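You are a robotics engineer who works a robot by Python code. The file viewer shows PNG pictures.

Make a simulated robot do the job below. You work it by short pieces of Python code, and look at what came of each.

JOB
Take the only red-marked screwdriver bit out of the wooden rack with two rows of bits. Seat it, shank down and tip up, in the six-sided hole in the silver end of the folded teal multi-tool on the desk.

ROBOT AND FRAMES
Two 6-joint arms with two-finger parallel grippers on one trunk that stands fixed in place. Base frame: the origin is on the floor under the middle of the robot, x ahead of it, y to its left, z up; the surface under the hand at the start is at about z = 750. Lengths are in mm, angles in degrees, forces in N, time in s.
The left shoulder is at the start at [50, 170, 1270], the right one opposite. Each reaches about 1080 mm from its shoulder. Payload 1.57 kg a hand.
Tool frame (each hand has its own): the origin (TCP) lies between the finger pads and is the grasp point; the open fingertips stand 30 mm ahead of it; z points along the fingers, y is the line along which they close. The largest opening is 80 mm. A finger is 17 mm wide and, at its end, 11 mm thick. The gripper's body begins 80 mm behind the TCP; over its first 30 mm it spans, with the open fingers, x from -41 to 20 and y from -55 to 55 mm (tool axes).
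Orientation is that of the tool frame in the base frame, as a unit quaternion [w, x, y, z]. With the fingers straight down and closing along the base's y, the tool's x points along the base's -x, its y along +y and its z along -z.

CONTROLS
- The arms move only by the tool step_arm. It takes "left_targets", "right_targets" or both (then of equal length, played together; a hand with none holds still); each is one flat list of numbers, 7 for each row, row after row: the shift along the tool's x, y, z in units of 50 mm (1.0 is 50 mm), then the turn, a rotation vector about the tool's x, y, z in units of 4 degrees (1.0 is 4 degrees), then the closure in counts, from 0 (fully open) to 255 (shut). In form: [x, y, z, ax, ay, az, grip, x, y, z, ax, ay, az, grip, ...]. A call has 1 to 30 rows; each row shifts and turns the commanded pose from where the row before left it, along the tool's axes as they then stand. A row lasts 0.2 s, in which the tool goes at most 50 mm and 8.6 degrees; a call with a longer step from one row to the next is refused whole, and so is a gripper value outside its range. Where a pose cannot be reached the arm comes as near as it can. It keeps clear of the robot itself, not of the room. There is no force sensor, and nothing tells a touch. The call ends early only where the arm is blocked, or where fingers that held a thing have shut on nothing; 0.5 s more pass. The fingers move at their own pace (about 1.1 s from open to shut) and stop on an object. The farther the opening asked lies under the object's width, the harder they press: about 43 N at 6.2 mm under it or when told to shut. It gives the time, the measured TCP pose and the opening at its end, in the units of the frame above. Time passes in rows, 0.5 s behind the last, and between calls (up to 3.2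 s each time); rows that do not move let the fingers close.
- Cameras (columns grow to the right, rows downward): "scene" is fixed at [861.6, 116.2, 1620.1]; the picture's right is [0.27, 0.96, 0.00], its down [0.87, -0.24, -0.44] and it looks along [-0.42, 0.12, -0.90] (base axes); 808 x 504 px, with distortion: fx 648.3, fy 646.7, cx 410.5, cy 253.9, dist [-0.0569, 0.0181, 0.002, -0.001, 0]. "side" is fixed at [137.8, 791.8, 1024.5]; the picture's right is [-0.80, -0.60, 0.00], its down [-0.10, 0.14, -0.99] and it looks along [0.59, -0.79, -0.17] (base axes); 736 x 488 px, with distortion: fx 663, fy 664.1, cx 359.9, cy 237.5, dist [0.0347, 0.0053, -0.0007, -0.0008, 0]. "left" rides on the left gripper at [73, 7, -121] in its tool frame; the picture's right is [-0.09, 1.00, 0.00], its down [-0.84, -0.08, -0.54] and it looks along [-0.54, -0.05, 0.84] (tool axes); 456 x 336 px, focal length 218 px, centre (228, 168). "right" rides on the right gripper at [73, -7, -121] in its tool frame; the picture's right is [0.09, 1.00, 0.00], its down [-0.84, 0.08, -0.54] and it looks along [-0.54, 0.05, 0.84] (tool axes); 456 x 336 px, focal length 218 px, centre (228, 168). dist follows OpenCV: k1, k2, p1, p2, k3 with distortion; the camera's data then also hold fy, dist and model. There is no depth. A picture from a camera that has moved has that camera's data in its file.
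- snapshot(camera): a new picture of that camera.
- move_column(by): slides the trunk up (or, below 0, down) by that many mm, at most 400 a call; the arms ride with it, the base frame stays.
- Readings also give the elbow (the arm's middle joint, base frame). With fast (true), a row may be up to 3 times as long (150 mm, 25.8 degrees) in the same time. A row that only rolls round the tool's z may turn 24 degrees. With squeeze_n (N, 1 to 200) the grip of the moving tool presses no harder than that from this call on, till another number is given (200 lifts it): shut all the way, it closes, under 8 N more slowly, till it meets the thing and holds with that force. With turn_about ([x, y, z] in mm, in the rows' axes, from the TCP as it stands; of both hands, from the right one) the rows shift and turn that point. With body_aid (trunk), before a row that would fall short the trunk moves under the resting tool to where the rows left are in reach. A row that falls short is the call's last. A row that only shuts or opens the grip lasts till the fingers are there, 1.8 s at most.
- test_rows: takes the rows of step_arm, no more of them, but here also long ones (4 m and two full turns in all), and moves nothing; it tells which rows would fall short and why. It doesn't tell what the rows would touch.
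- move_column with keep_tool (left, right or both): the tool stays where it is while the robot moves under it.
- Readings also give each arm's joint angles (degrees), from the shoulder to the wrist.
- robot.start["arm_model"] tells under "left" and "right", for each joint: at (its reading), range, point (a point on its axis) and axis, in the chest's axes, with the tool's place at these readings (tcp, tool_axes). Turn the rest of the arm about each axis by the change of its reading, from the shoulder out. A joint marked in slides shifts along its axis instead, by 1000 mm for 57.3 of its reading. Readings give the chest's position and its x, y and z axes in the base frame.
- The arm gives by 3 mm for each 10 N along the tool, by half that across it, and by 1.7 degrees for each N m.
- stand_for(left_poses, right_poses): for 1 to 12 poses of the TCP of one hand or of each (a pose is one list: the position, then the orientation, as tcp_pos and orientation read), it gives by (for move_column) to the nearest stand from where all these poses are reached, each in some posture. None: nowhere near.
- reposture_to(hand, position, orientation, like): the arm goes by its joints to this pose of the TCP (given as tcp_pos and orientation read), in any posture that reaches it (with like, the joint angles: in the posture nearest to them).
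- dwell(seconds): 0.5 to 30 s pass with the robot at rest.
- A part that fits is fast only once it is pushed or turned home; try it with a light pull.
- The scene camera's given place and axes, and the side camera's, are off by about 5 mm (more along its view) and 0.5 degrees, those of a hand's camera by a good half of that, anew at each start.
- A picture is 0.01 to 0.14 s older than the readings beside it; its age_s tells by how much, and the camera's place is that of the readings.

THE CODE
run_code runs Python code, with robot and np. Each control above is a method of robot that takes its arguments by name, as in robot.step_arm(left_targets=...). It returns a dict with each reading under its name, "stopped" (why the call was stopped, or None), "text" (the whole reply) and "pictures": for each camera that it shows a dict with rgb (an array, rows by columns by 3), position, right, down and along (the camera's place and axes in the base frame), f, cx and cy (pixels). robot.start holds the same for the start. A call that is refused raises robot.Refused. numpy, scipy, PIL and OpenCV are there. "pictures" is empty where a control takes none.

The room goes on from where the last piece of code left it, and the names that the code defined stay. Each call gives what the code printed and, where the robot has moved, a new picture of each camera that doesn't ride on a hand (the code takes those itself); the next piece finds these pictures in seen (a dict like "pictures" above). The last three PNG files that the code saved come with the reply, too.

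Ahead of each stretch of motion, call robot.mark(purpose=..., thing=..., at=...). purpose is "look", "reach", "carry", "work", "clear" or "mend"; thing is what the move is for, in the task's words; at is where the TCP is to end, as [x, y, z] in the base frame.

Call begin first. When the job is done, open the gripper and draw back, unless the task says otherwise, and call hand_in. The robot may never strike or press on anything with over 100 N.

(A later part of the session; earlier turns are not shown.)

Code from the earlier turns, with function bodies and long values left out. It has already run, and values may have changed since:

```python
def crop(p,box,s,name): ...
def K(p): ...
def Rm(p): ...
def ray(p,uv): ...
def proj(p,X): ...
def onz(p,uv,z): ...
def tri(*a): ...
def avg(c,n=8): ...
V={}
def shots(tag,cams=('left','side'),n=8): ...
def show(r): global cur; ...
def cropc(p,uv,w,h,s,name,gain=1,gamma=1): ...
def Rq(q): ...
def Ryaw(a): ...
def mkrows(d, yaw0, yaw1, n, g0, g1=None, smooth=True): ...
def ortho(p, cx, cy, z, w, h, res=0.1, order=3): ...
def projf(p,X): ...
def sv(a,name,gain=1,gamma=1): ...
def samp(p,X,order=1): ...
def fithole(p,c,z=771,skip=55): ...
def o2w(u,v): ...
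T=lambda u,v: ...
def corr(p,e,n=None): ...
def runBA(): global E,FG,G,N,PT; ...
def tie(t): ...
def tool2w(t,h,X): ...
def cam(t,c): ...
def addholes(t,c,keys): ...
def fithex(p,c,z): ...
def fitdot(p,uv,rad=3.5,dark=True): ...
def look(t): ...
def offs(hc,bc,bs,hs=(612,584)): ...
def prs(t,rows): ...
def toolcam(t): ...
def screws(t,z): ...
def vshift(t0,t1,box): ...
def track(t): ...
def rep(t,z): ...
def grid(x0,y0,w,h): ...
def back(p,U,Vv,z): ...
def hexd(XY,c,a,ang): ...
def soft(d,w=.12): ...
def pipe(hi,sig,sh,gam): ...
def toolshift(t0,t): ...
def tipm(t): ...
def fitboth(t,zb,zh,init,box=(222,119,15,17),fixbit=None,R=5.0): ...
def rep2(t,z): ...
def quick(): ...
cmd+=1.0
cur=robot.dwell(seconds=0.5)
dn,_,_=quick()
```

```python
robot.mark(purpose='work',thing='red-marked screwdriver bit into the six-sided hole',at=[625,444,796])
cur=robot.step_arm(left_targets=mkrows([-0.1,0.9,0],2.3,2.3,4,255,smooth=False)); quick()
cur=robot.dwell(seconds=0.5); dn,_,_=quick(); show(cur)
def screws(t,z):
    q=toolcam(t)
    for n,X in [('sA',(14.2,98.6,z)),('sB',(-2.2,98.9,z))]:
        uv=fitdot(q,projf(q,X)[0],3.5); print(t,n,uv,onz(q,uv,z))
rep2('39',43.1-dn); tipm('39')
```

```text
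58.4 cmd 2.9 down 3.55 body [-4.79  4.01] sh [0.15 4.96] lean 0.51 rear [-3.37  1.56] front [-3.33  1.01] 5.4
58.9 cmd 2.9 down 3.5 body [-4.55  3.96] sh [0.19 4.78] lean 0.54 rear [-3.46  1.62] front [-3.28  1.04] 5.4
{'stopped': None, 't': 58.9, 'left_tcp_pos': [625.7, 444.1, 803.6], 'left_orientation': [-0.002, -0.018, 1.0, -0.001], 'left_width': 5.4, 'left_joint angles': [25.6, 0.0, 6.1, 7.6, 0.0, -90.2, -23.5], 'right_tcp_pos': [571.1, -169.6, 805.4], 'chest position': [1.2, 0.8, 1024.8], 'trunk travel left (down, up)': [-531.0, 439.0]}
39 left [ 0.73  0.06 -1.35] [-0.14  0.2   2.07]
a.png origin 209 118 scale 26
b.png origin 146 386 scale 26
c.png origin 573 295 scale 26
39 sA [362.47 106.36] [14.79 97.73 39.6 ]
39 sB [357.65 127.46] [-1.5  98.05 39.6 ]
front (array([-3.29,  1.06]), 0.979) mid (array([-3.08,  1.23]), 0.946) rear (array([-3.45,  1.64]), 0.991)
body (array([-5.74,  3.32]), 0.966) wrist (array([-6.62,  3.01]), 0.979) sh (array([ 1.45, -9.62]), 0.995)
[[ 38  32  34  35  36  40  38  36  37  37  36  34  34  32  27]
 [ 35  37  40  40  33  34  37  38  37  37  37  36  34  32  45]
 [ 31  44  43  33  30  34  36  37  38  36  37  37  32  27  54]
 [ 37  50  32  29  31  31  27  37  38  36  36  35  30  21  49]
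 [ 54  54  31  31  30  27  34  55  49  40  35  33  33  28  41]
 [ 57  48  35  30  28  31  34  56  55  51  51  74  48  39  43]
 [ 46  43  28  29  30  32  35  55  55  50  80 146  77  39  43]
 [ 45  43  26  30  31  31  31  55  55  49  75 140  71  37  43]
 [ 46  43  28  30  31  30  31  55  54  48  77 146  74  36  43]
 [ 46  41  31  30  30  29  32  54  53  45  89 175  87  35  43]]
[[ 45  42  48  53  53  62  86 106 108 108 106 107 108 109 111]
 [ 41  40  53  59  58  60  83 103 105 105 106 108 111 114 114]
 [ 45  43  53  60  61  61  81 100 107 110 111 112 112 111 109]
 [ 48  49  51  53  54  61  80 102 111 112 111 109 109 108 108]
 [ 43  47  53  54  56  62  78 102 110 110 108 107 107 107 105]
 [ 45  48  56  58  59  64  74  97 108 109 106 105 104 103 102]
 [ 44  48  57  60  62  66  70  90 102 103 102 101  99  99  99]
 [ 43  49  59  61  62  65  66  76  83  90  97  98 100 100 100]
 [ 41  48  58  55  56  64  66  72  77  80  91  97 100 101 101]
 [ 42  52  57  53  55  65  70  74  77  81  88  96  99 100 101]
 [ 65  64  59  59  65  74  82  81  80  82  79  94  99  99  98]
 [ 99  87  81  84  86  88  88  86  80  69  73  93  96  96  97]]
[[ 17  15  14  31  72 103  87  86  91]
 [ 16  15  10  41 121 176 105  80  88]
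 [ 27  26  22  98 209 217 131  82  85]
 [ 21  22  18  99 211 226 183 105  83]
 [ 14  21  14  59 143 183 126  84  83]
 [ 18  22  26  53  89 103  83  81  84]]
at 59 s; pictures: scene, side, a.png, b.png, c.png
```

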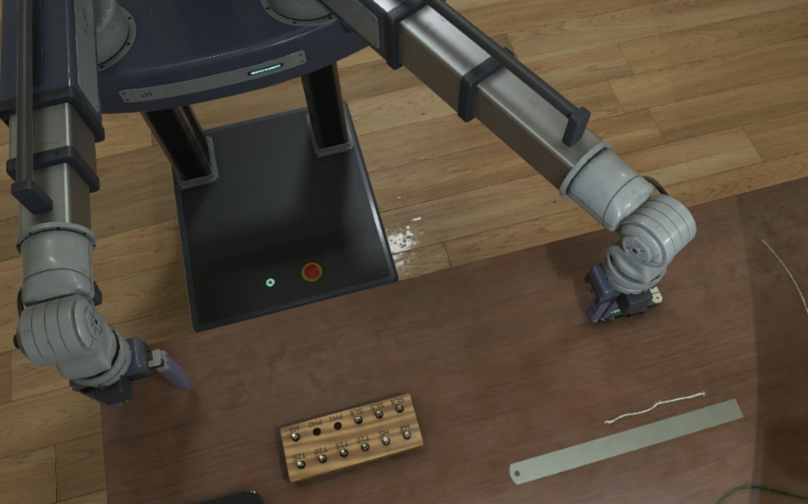

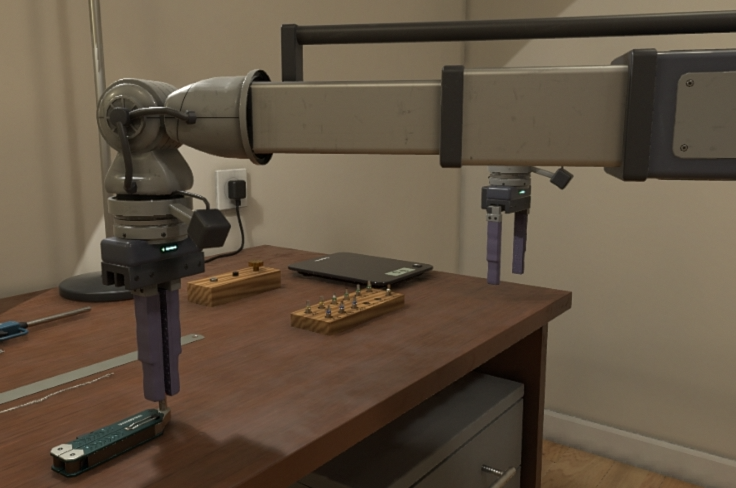

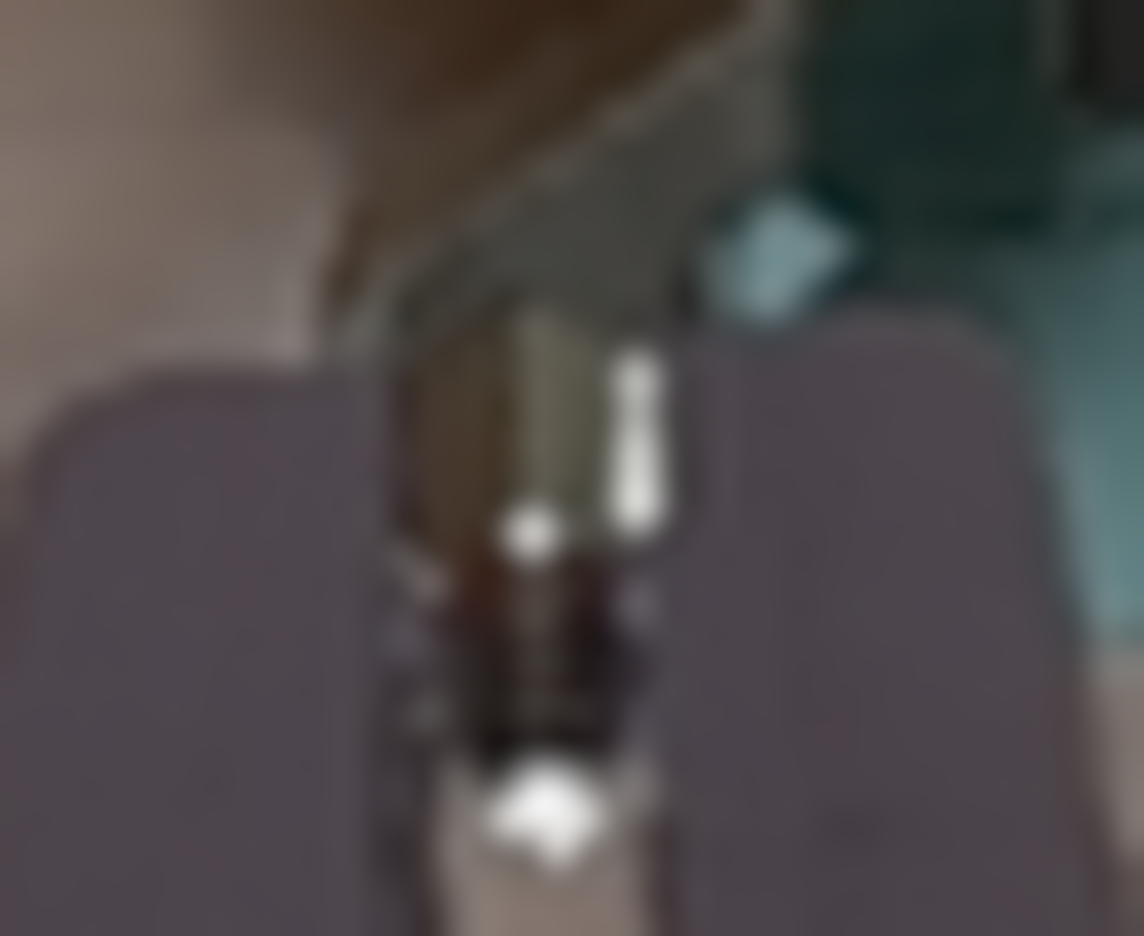

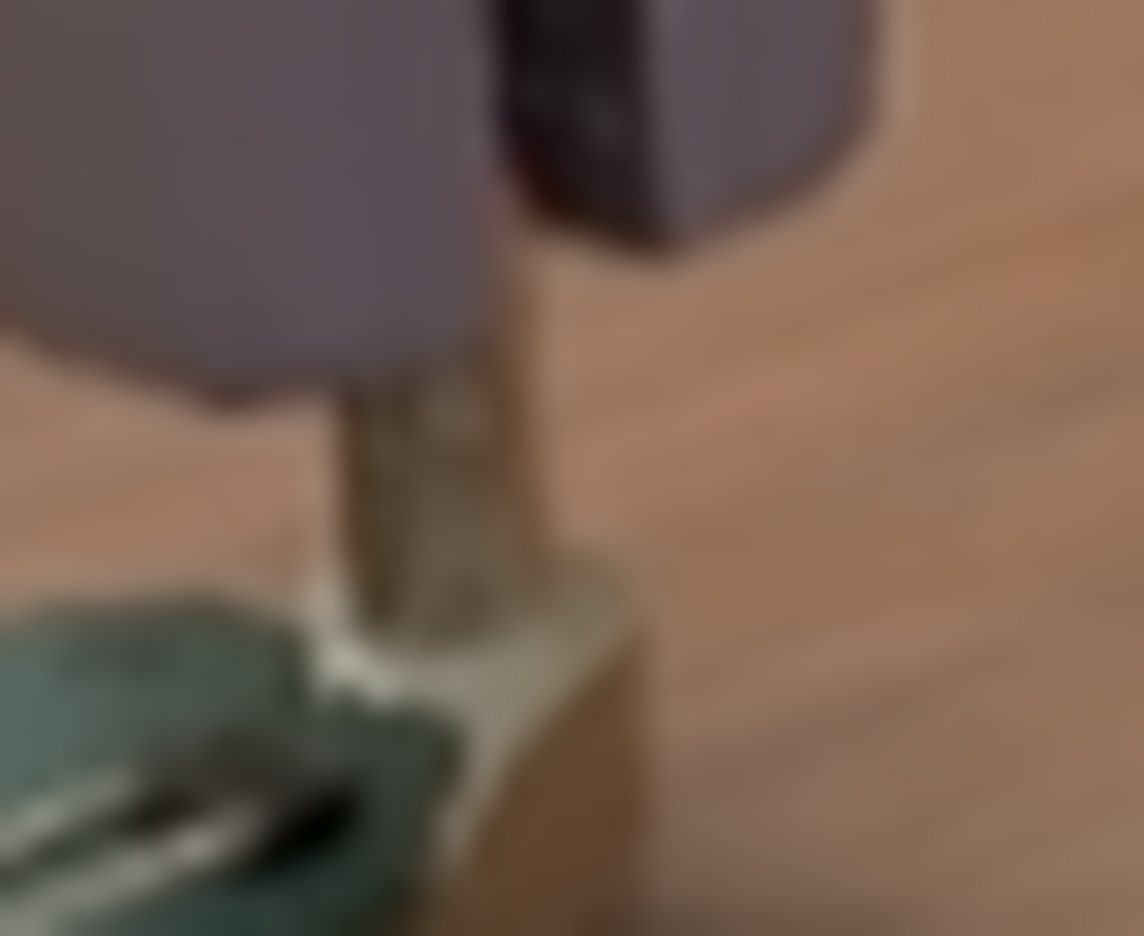

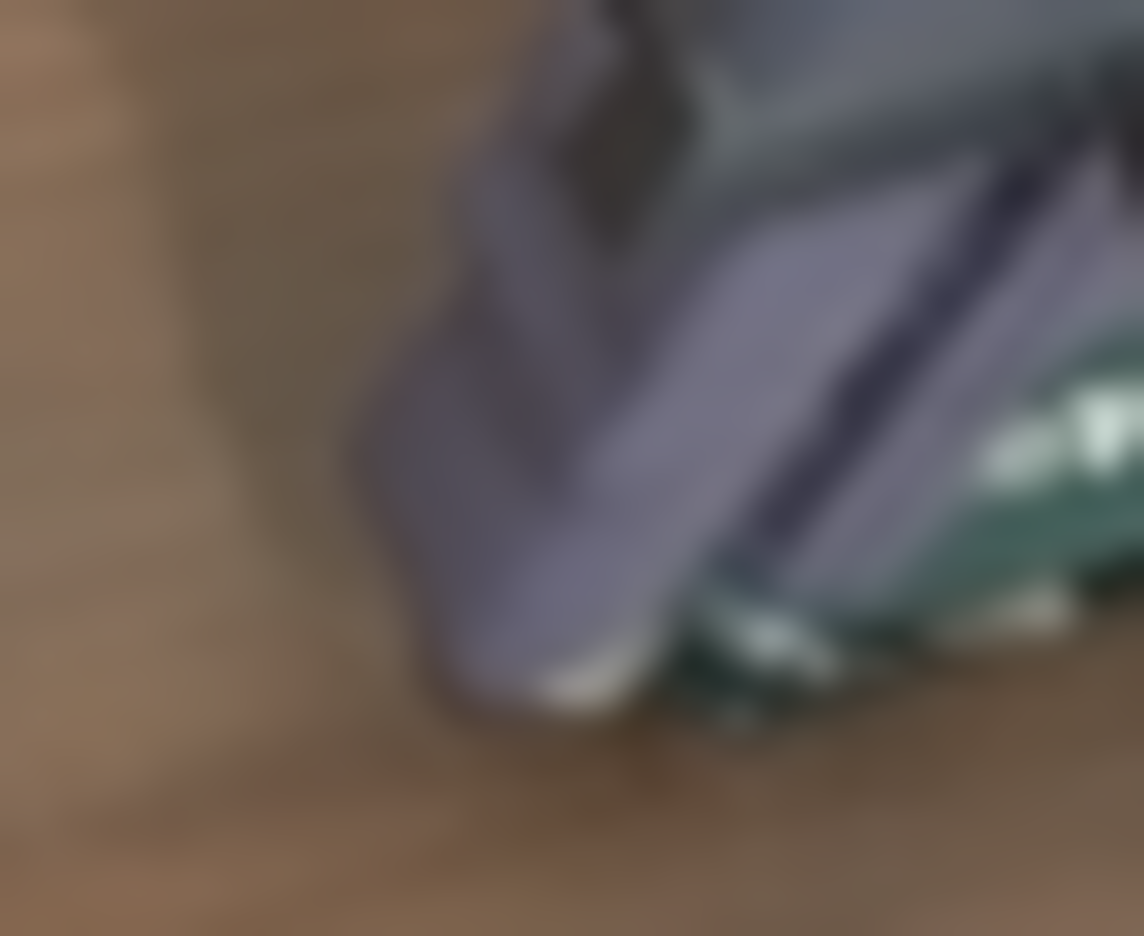

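```python
print(cmd); print(cur['text'])
print(quick())
look('40')
```

```text
2.9
t: 58.9
left_tcp_pos: [625.7, 444.1, 803.6]
left_orientation: [-0.002, -0.018, 1.0, -0.001]
left_width: 5.4
left_joint angles: [25.6, 0.0, 6.1, 7.6, 0.0, -90.2, -23.5]
left_elbow: [535.9, 403.3, 1025.5]
right_tcp_pos: [571.1, -169.6, 805.4]
right_orientation: [0.0, 0.0, 1.0, 0.0]
right_width: 79.8
right_joint angles: [0.0, 0.0, 3.3, 3.5, 0.0, -90.0, 0.0]
right_elbow: [469.0, -168.9, 1025.1]
trunk travel left (down, up): [-531.0, 439.0]
chest position: [1.2, 0.8, 1024.8]
chest axes: [[1.0, 0.0, -0.0004], [0.0, 1.0, -0.0004], [0.0004, 0.0004, 1.0]]
58.9 cmd 2.9 down 3.5 body [-4.55  3.96] sh [0.18 4.76] lean 0.53 rear [-3.47  1.63] front [-3.28  1.06] 5.4
(np.float64(3.504424778761062), array([-3.47,  1.63]), np.float64(0.52748))
40 left [ 0.73  0.06 -1.35] [-0.14  0.2   2.07]
a.png origin 209 118 scale 26
b.png origin 146 386 scale 26
c.png origin 573 295 scale 26
at 59 s; pictures: a.png, b.png, c.png
```

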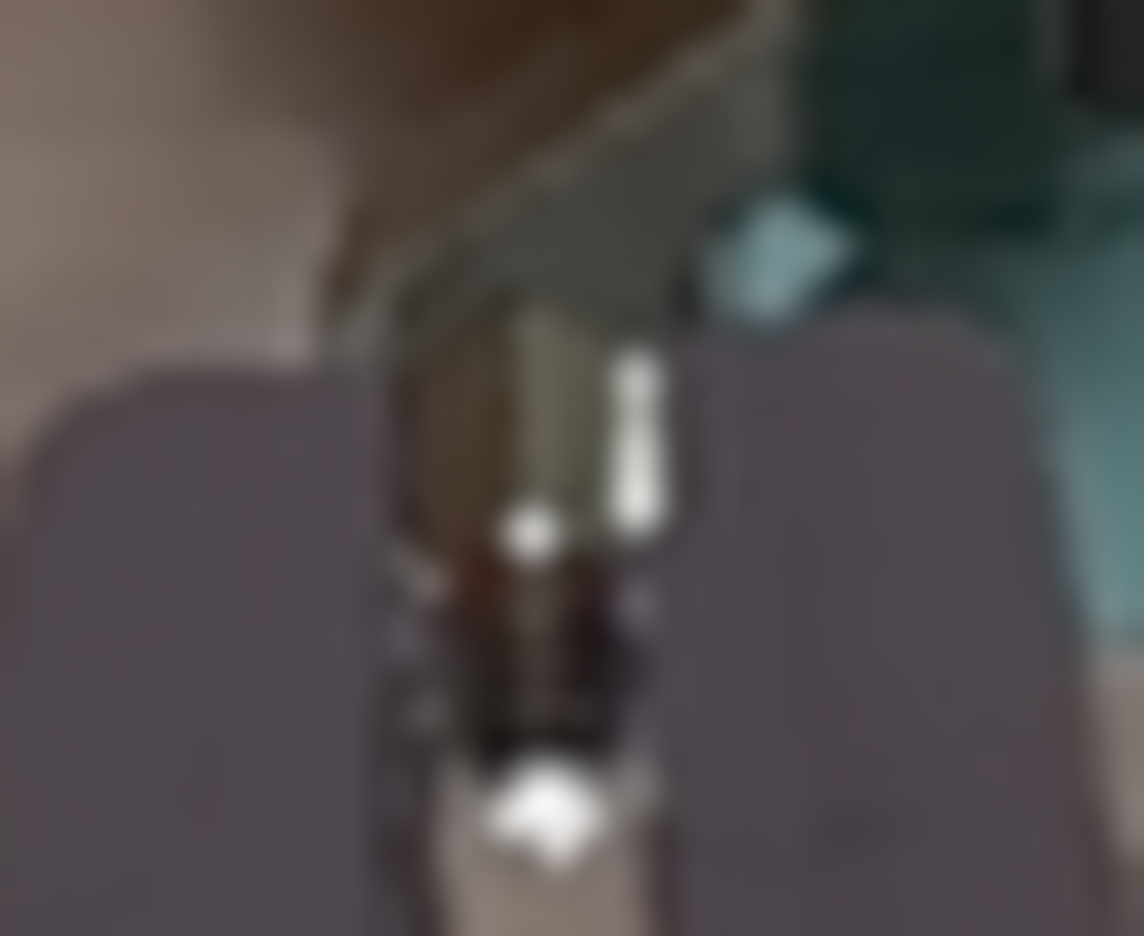

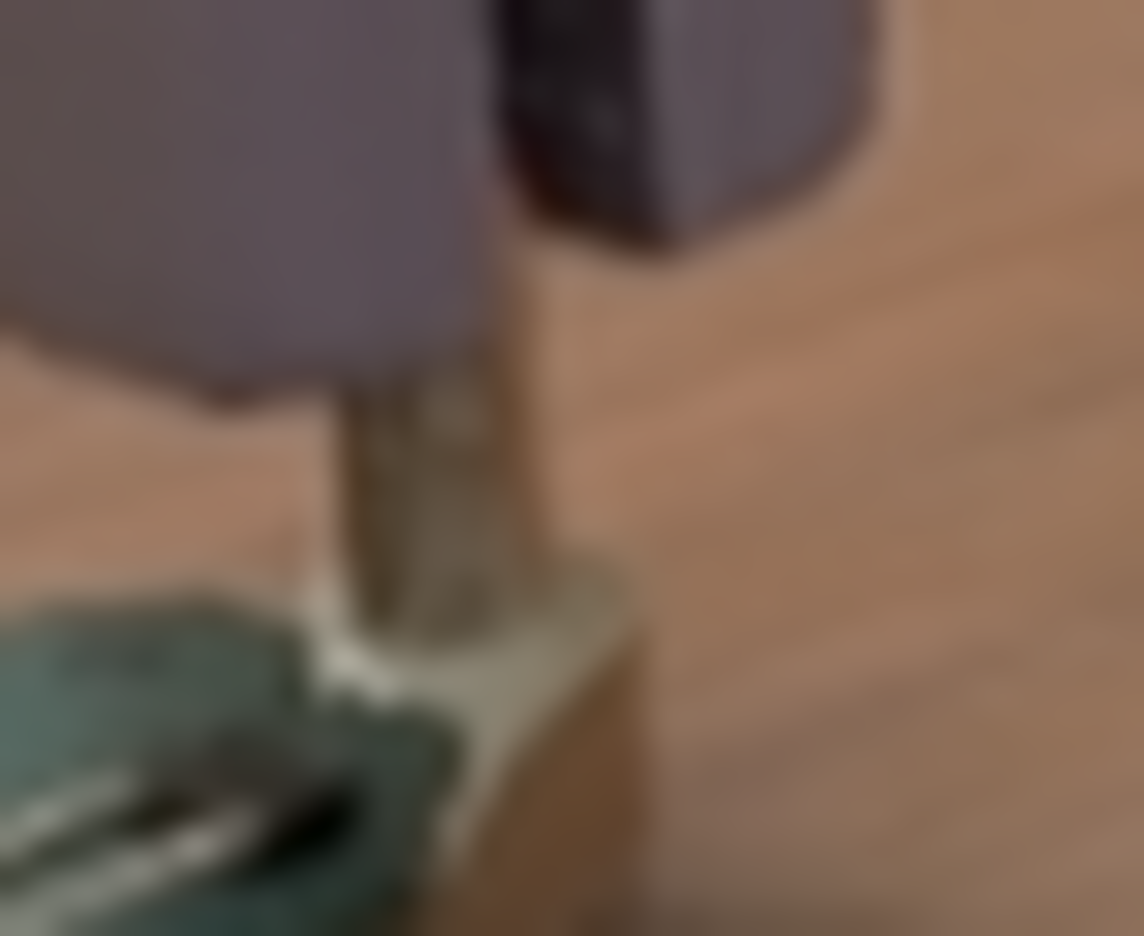

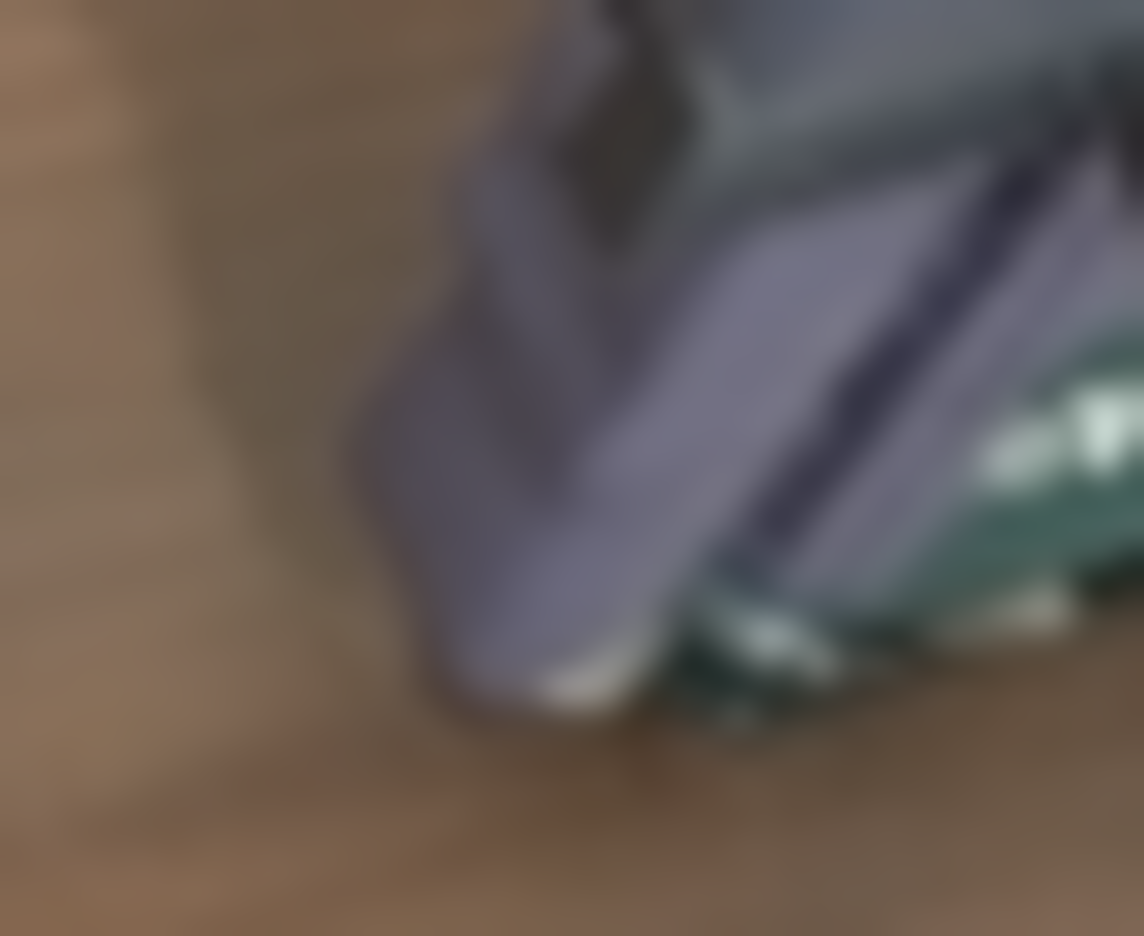

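```python
robot.mark(purpose='work',thing='red-marked screwdriver bit into the six-sided hole',at=[625,445,794])
for st in (2.5,2.5):
    cur=robot.move_column(by=-st); cmd+=st
    dn,t_,lean=quick()
    if t_[1]<0.6 or lean>1.4: break
look('41'); tipm('41')
```

```text
59.6 cmd 5.4 down 5.5 body [-4.86  6.22] sh [-0.    7.75] lean 0.57 rear [-3.6   1.71] front [-3.51  1.18] 5.4
60.2 cmd 7.9 down 7.83 body [-4.14  8.85] sh [-0.4  11.51] lean 0.44 rear [-3.46  1.67] front [-3.43  1.15] 5.4
41 left [ 1.9   0.86 -0.75] [-0.01  0.19  2.17]
a.png origin 209 118 scale 26
b.png origin 146 386 scale 26
c.png origin 573 295 scale 26
[[ 18  16  15  33  77 107  88  82  84]
 [ 15  15  10  42 123 180 106  76  83]
 [ 21  21  20  99 210 219 133  80  81]
 [ 16  18  17 100 213 228 187 106  81]
 [ 13  19  13  60 146 187 129  83  82]
 [ 18  22  26  56  95 107  84  79  84]]
at 60 s; pictures: scene, side, a.png, b.png, c.png
```

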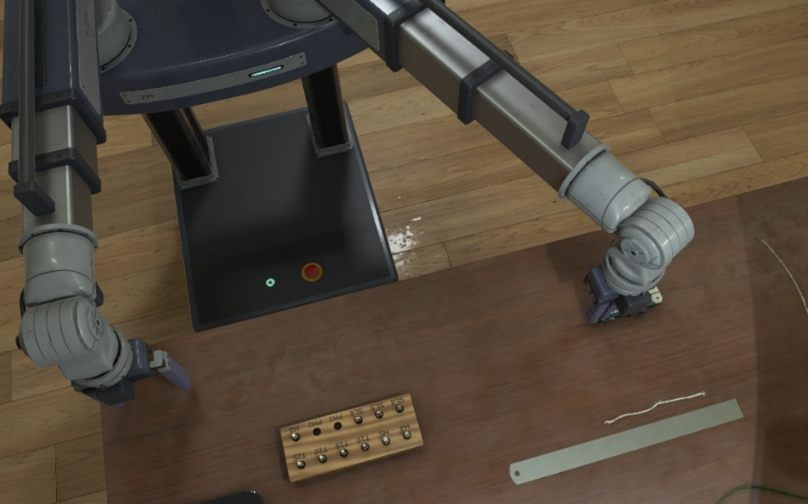

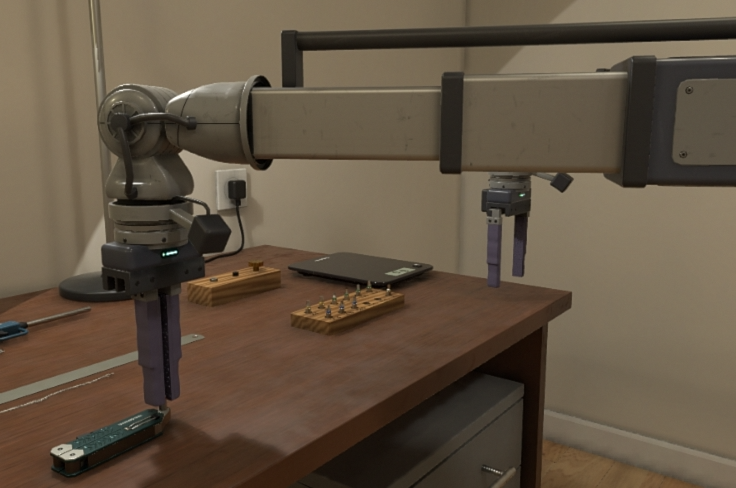

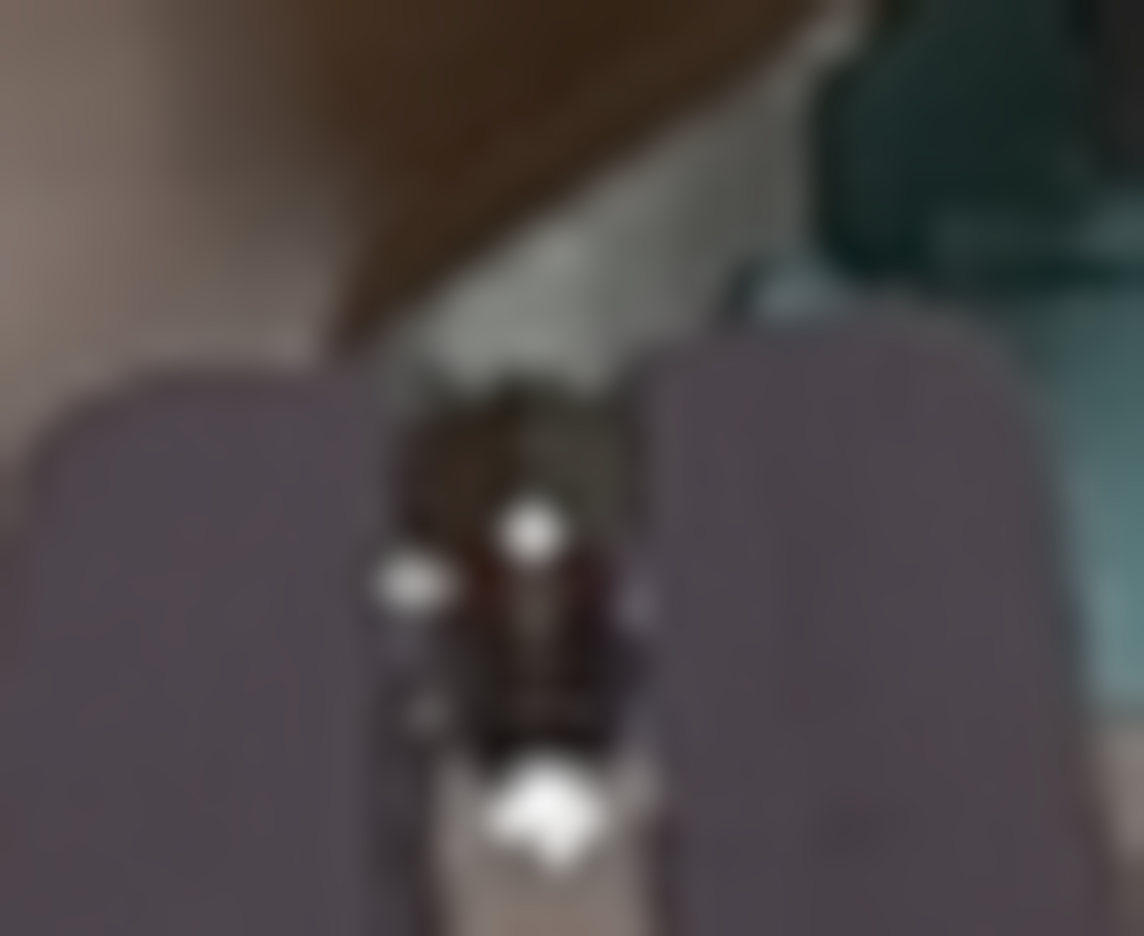

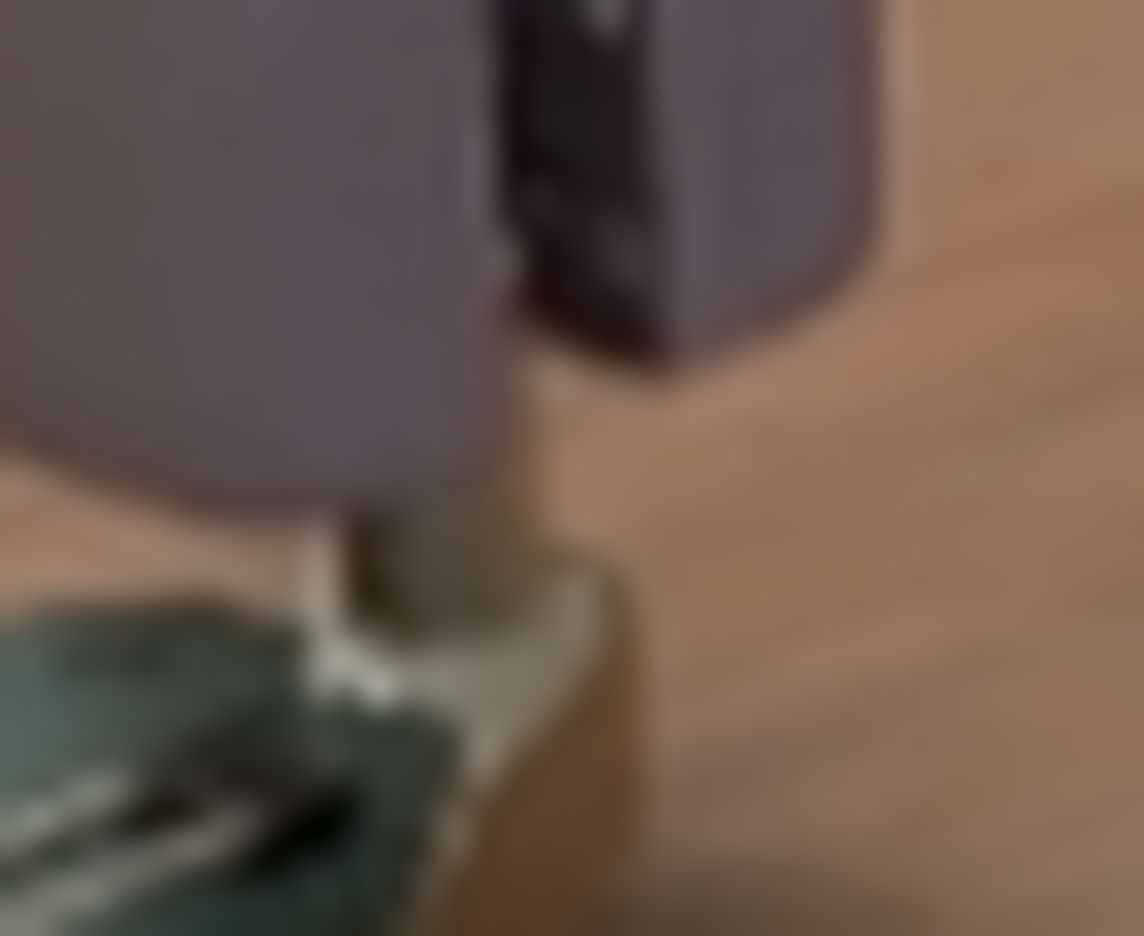

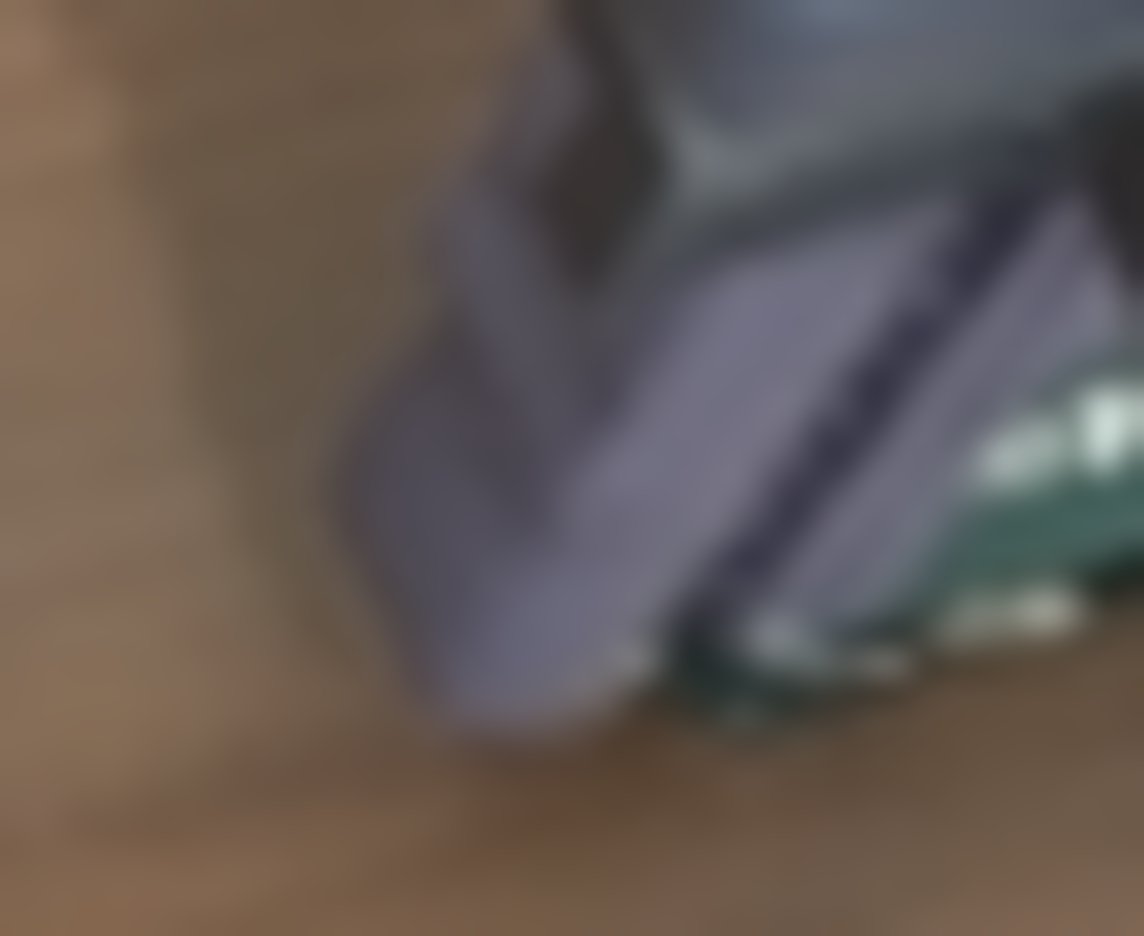

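```python
for st in (2,1.5,1.5,1.5):
    cur=robot.move_column(by=-st); cmd+=st
    dn,t_,lean=quick()
    if t_[1]<0.8 or lean>1.2: break
look('42'); tipm('42')
from PIL import Image
a=robot.start['pictures']['scene']['rgb'][380:490,270:440]; b=V['42']['scene']['rgb'][380:490,270:440]
Image.fromarray(np.vstack([a,b]).astype(np.uint8)).resize((850,1100),Image.LANCZOS).save('c.png')
```

```text
60.8 cmd 9.9 down 9.88 body [-3.96 11.16] sh [-0.2  14.68] lean 0.87 rear [-3.39  1.57] front [-3.42  1.02] 5.4
61.3 cmd 11.4 down 10.77 body [-4.16 12.17] sh [-0.38 15.95] lean 0.78 rear [-3.43  1.53] front [-3.46  0.87] 5.4
62.0 cmd 12.9 down 12.67 body [-3.89 14.32] sh [-0.38 18.79] lean 0.99 rear [-3.42  1.54] front [-3.48  0.89] 5.3
62.8 cmd 14.4 down 14.14 body [-3.38 15.98] sh [ 0.   21.27] lean 1.55 rear [-3.63  1.62] front [-3.69  1.01] 5.3
42 left [ 0.67  0.9  -0.79] [0.05 0.08 2.11]
a.png origin 209 118 scale 26
b.png origin 146 386 scale 26
c.png origin 573 295 scale 26
[[ 14  14  12  33  82 122 102  93  90]
 [ 20  18  11  44 132 202 144  95  89]
 [ 25  24  22 102 216 238 204 119  89]
 [ 19  20  18 102 215 216 142  94  91]
 [ 15  16  12  47 106 119  94  90  91]
 [ 17  21  28  59  93  94  93  93  90]]
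at 63 s; pictures: scene, side, a.png, b.png, c.png
```

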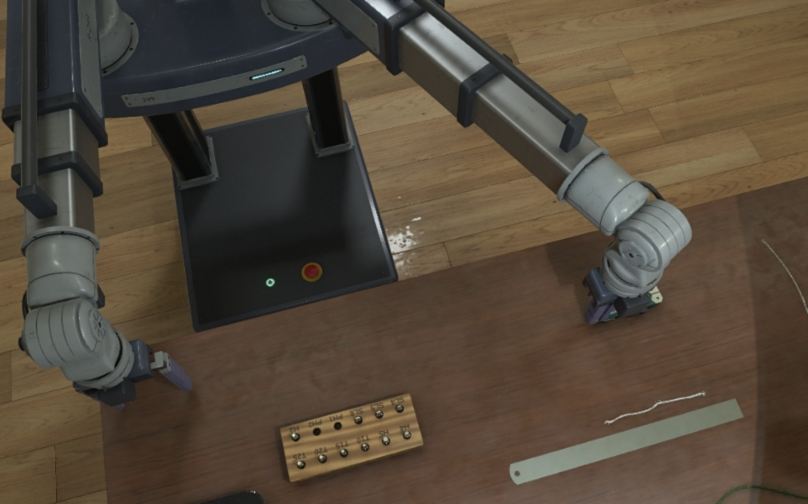

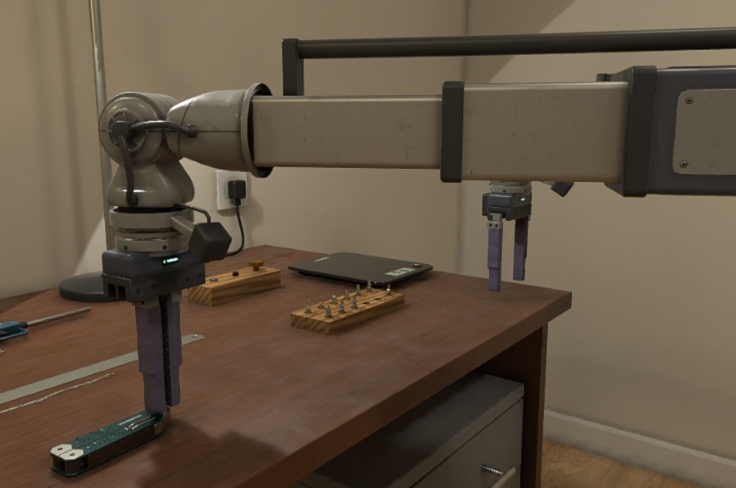

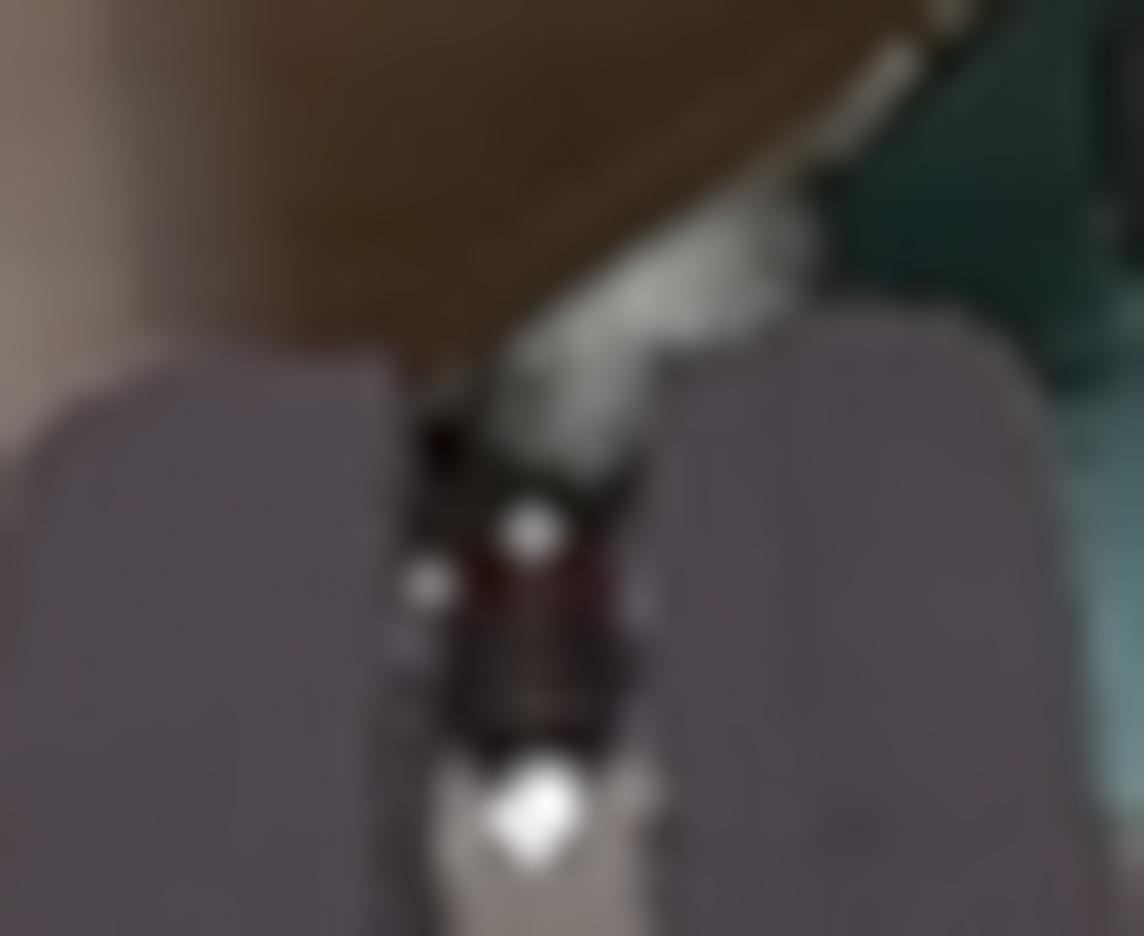

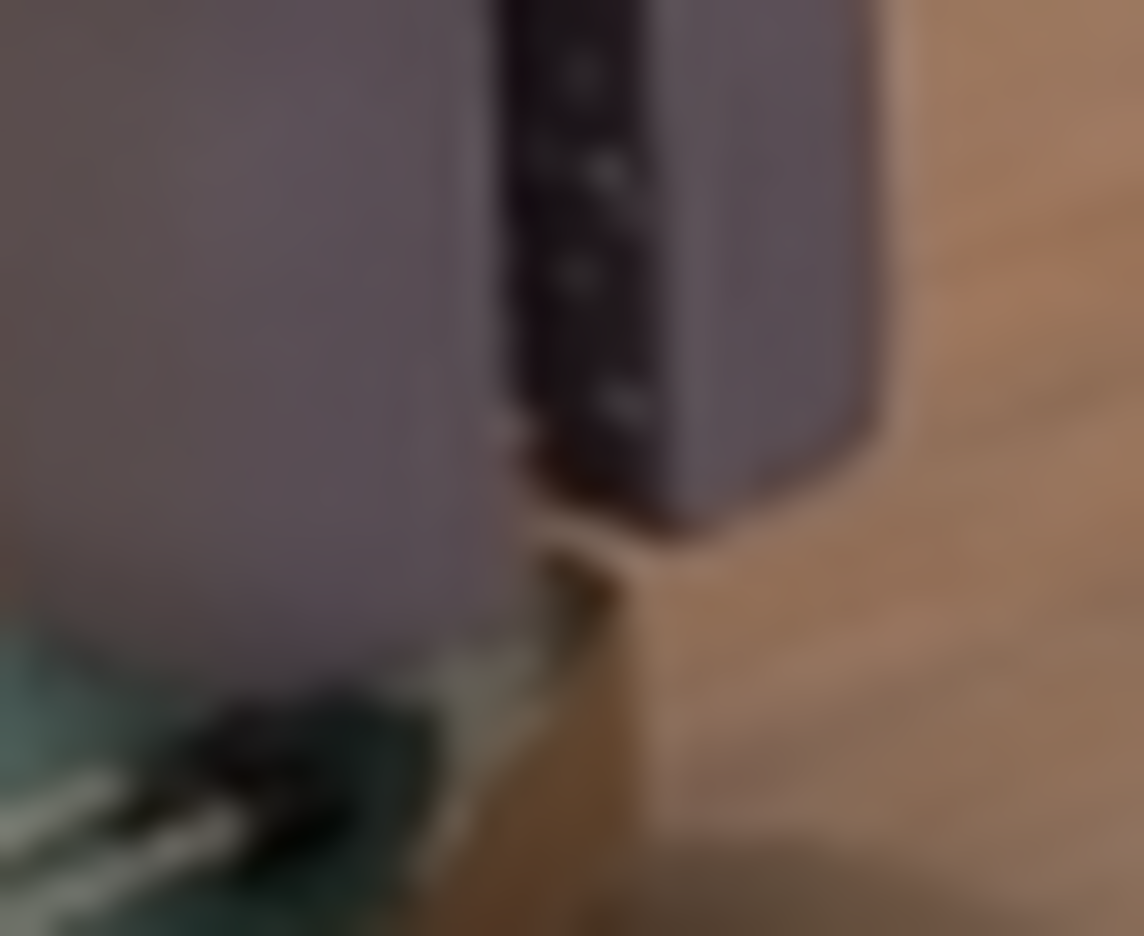

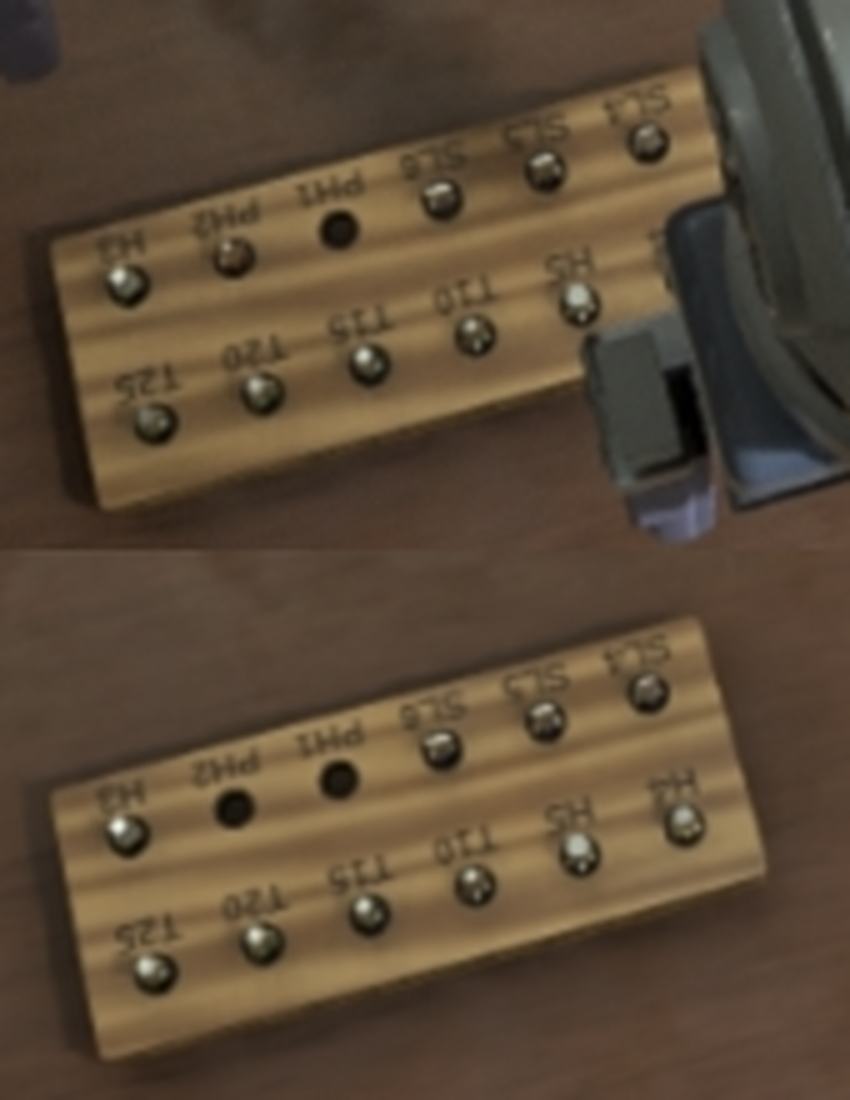

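```python
robot.mark(purpose='work',thing='press the red-marked screwdriver bit home',at=[625,445,789])
for st in (2,2):
    cur=robot.move_column(by=-st); cmd+=st
    dn,t_,lean=quick(); print(cur['stopped'],cur['left_tcp_pos'])
    if t_[1]<0.0: break
look('43'); tipm('43')
print(vshift('42','43',(140,370,180,405)))
```

```text
63.5 cmd 16.4 down 14.57 body [-2.51 16.46] sh [ 1.37 22.57] lean 3.02 rear [-3.66  1.6 ] front [-3.61  0.96] 5.3
None [625.5, 445.8, 794.1]
64.2 cmd 18.4 down 14.88 body [-1.31 16.82] sh [ 3.26 24.18] lean 5.03 rear [-3.63  1.62] front [-3.62  1.06] 5.3
None [626.3, 444.0, 793.8]
43 left [2.12 0.04 0.64] [ 0.84 -0.1   1.94]
a.png origin 209 118 scale 26
b.png origin 146 386 scale 26
c.png origin 573 295 scale 26
[[ 16  16  14  35  84 119  98  92  91]
 [ 19  21  12  43 130 199 140  93  90]
 [ 23  24  21 100 212 233 200 117  90]
 [ 23  22  20 100 212 223 141  92  90]
 [ 15  17  13  46 131 196 119  88  90]
 [ 17  19  26  56  94 118  95  90  90]]
(array([0.43, 0.64]), 0.988)
at 64 s; pictures: scene, side, a.png, b.png, c.png
```

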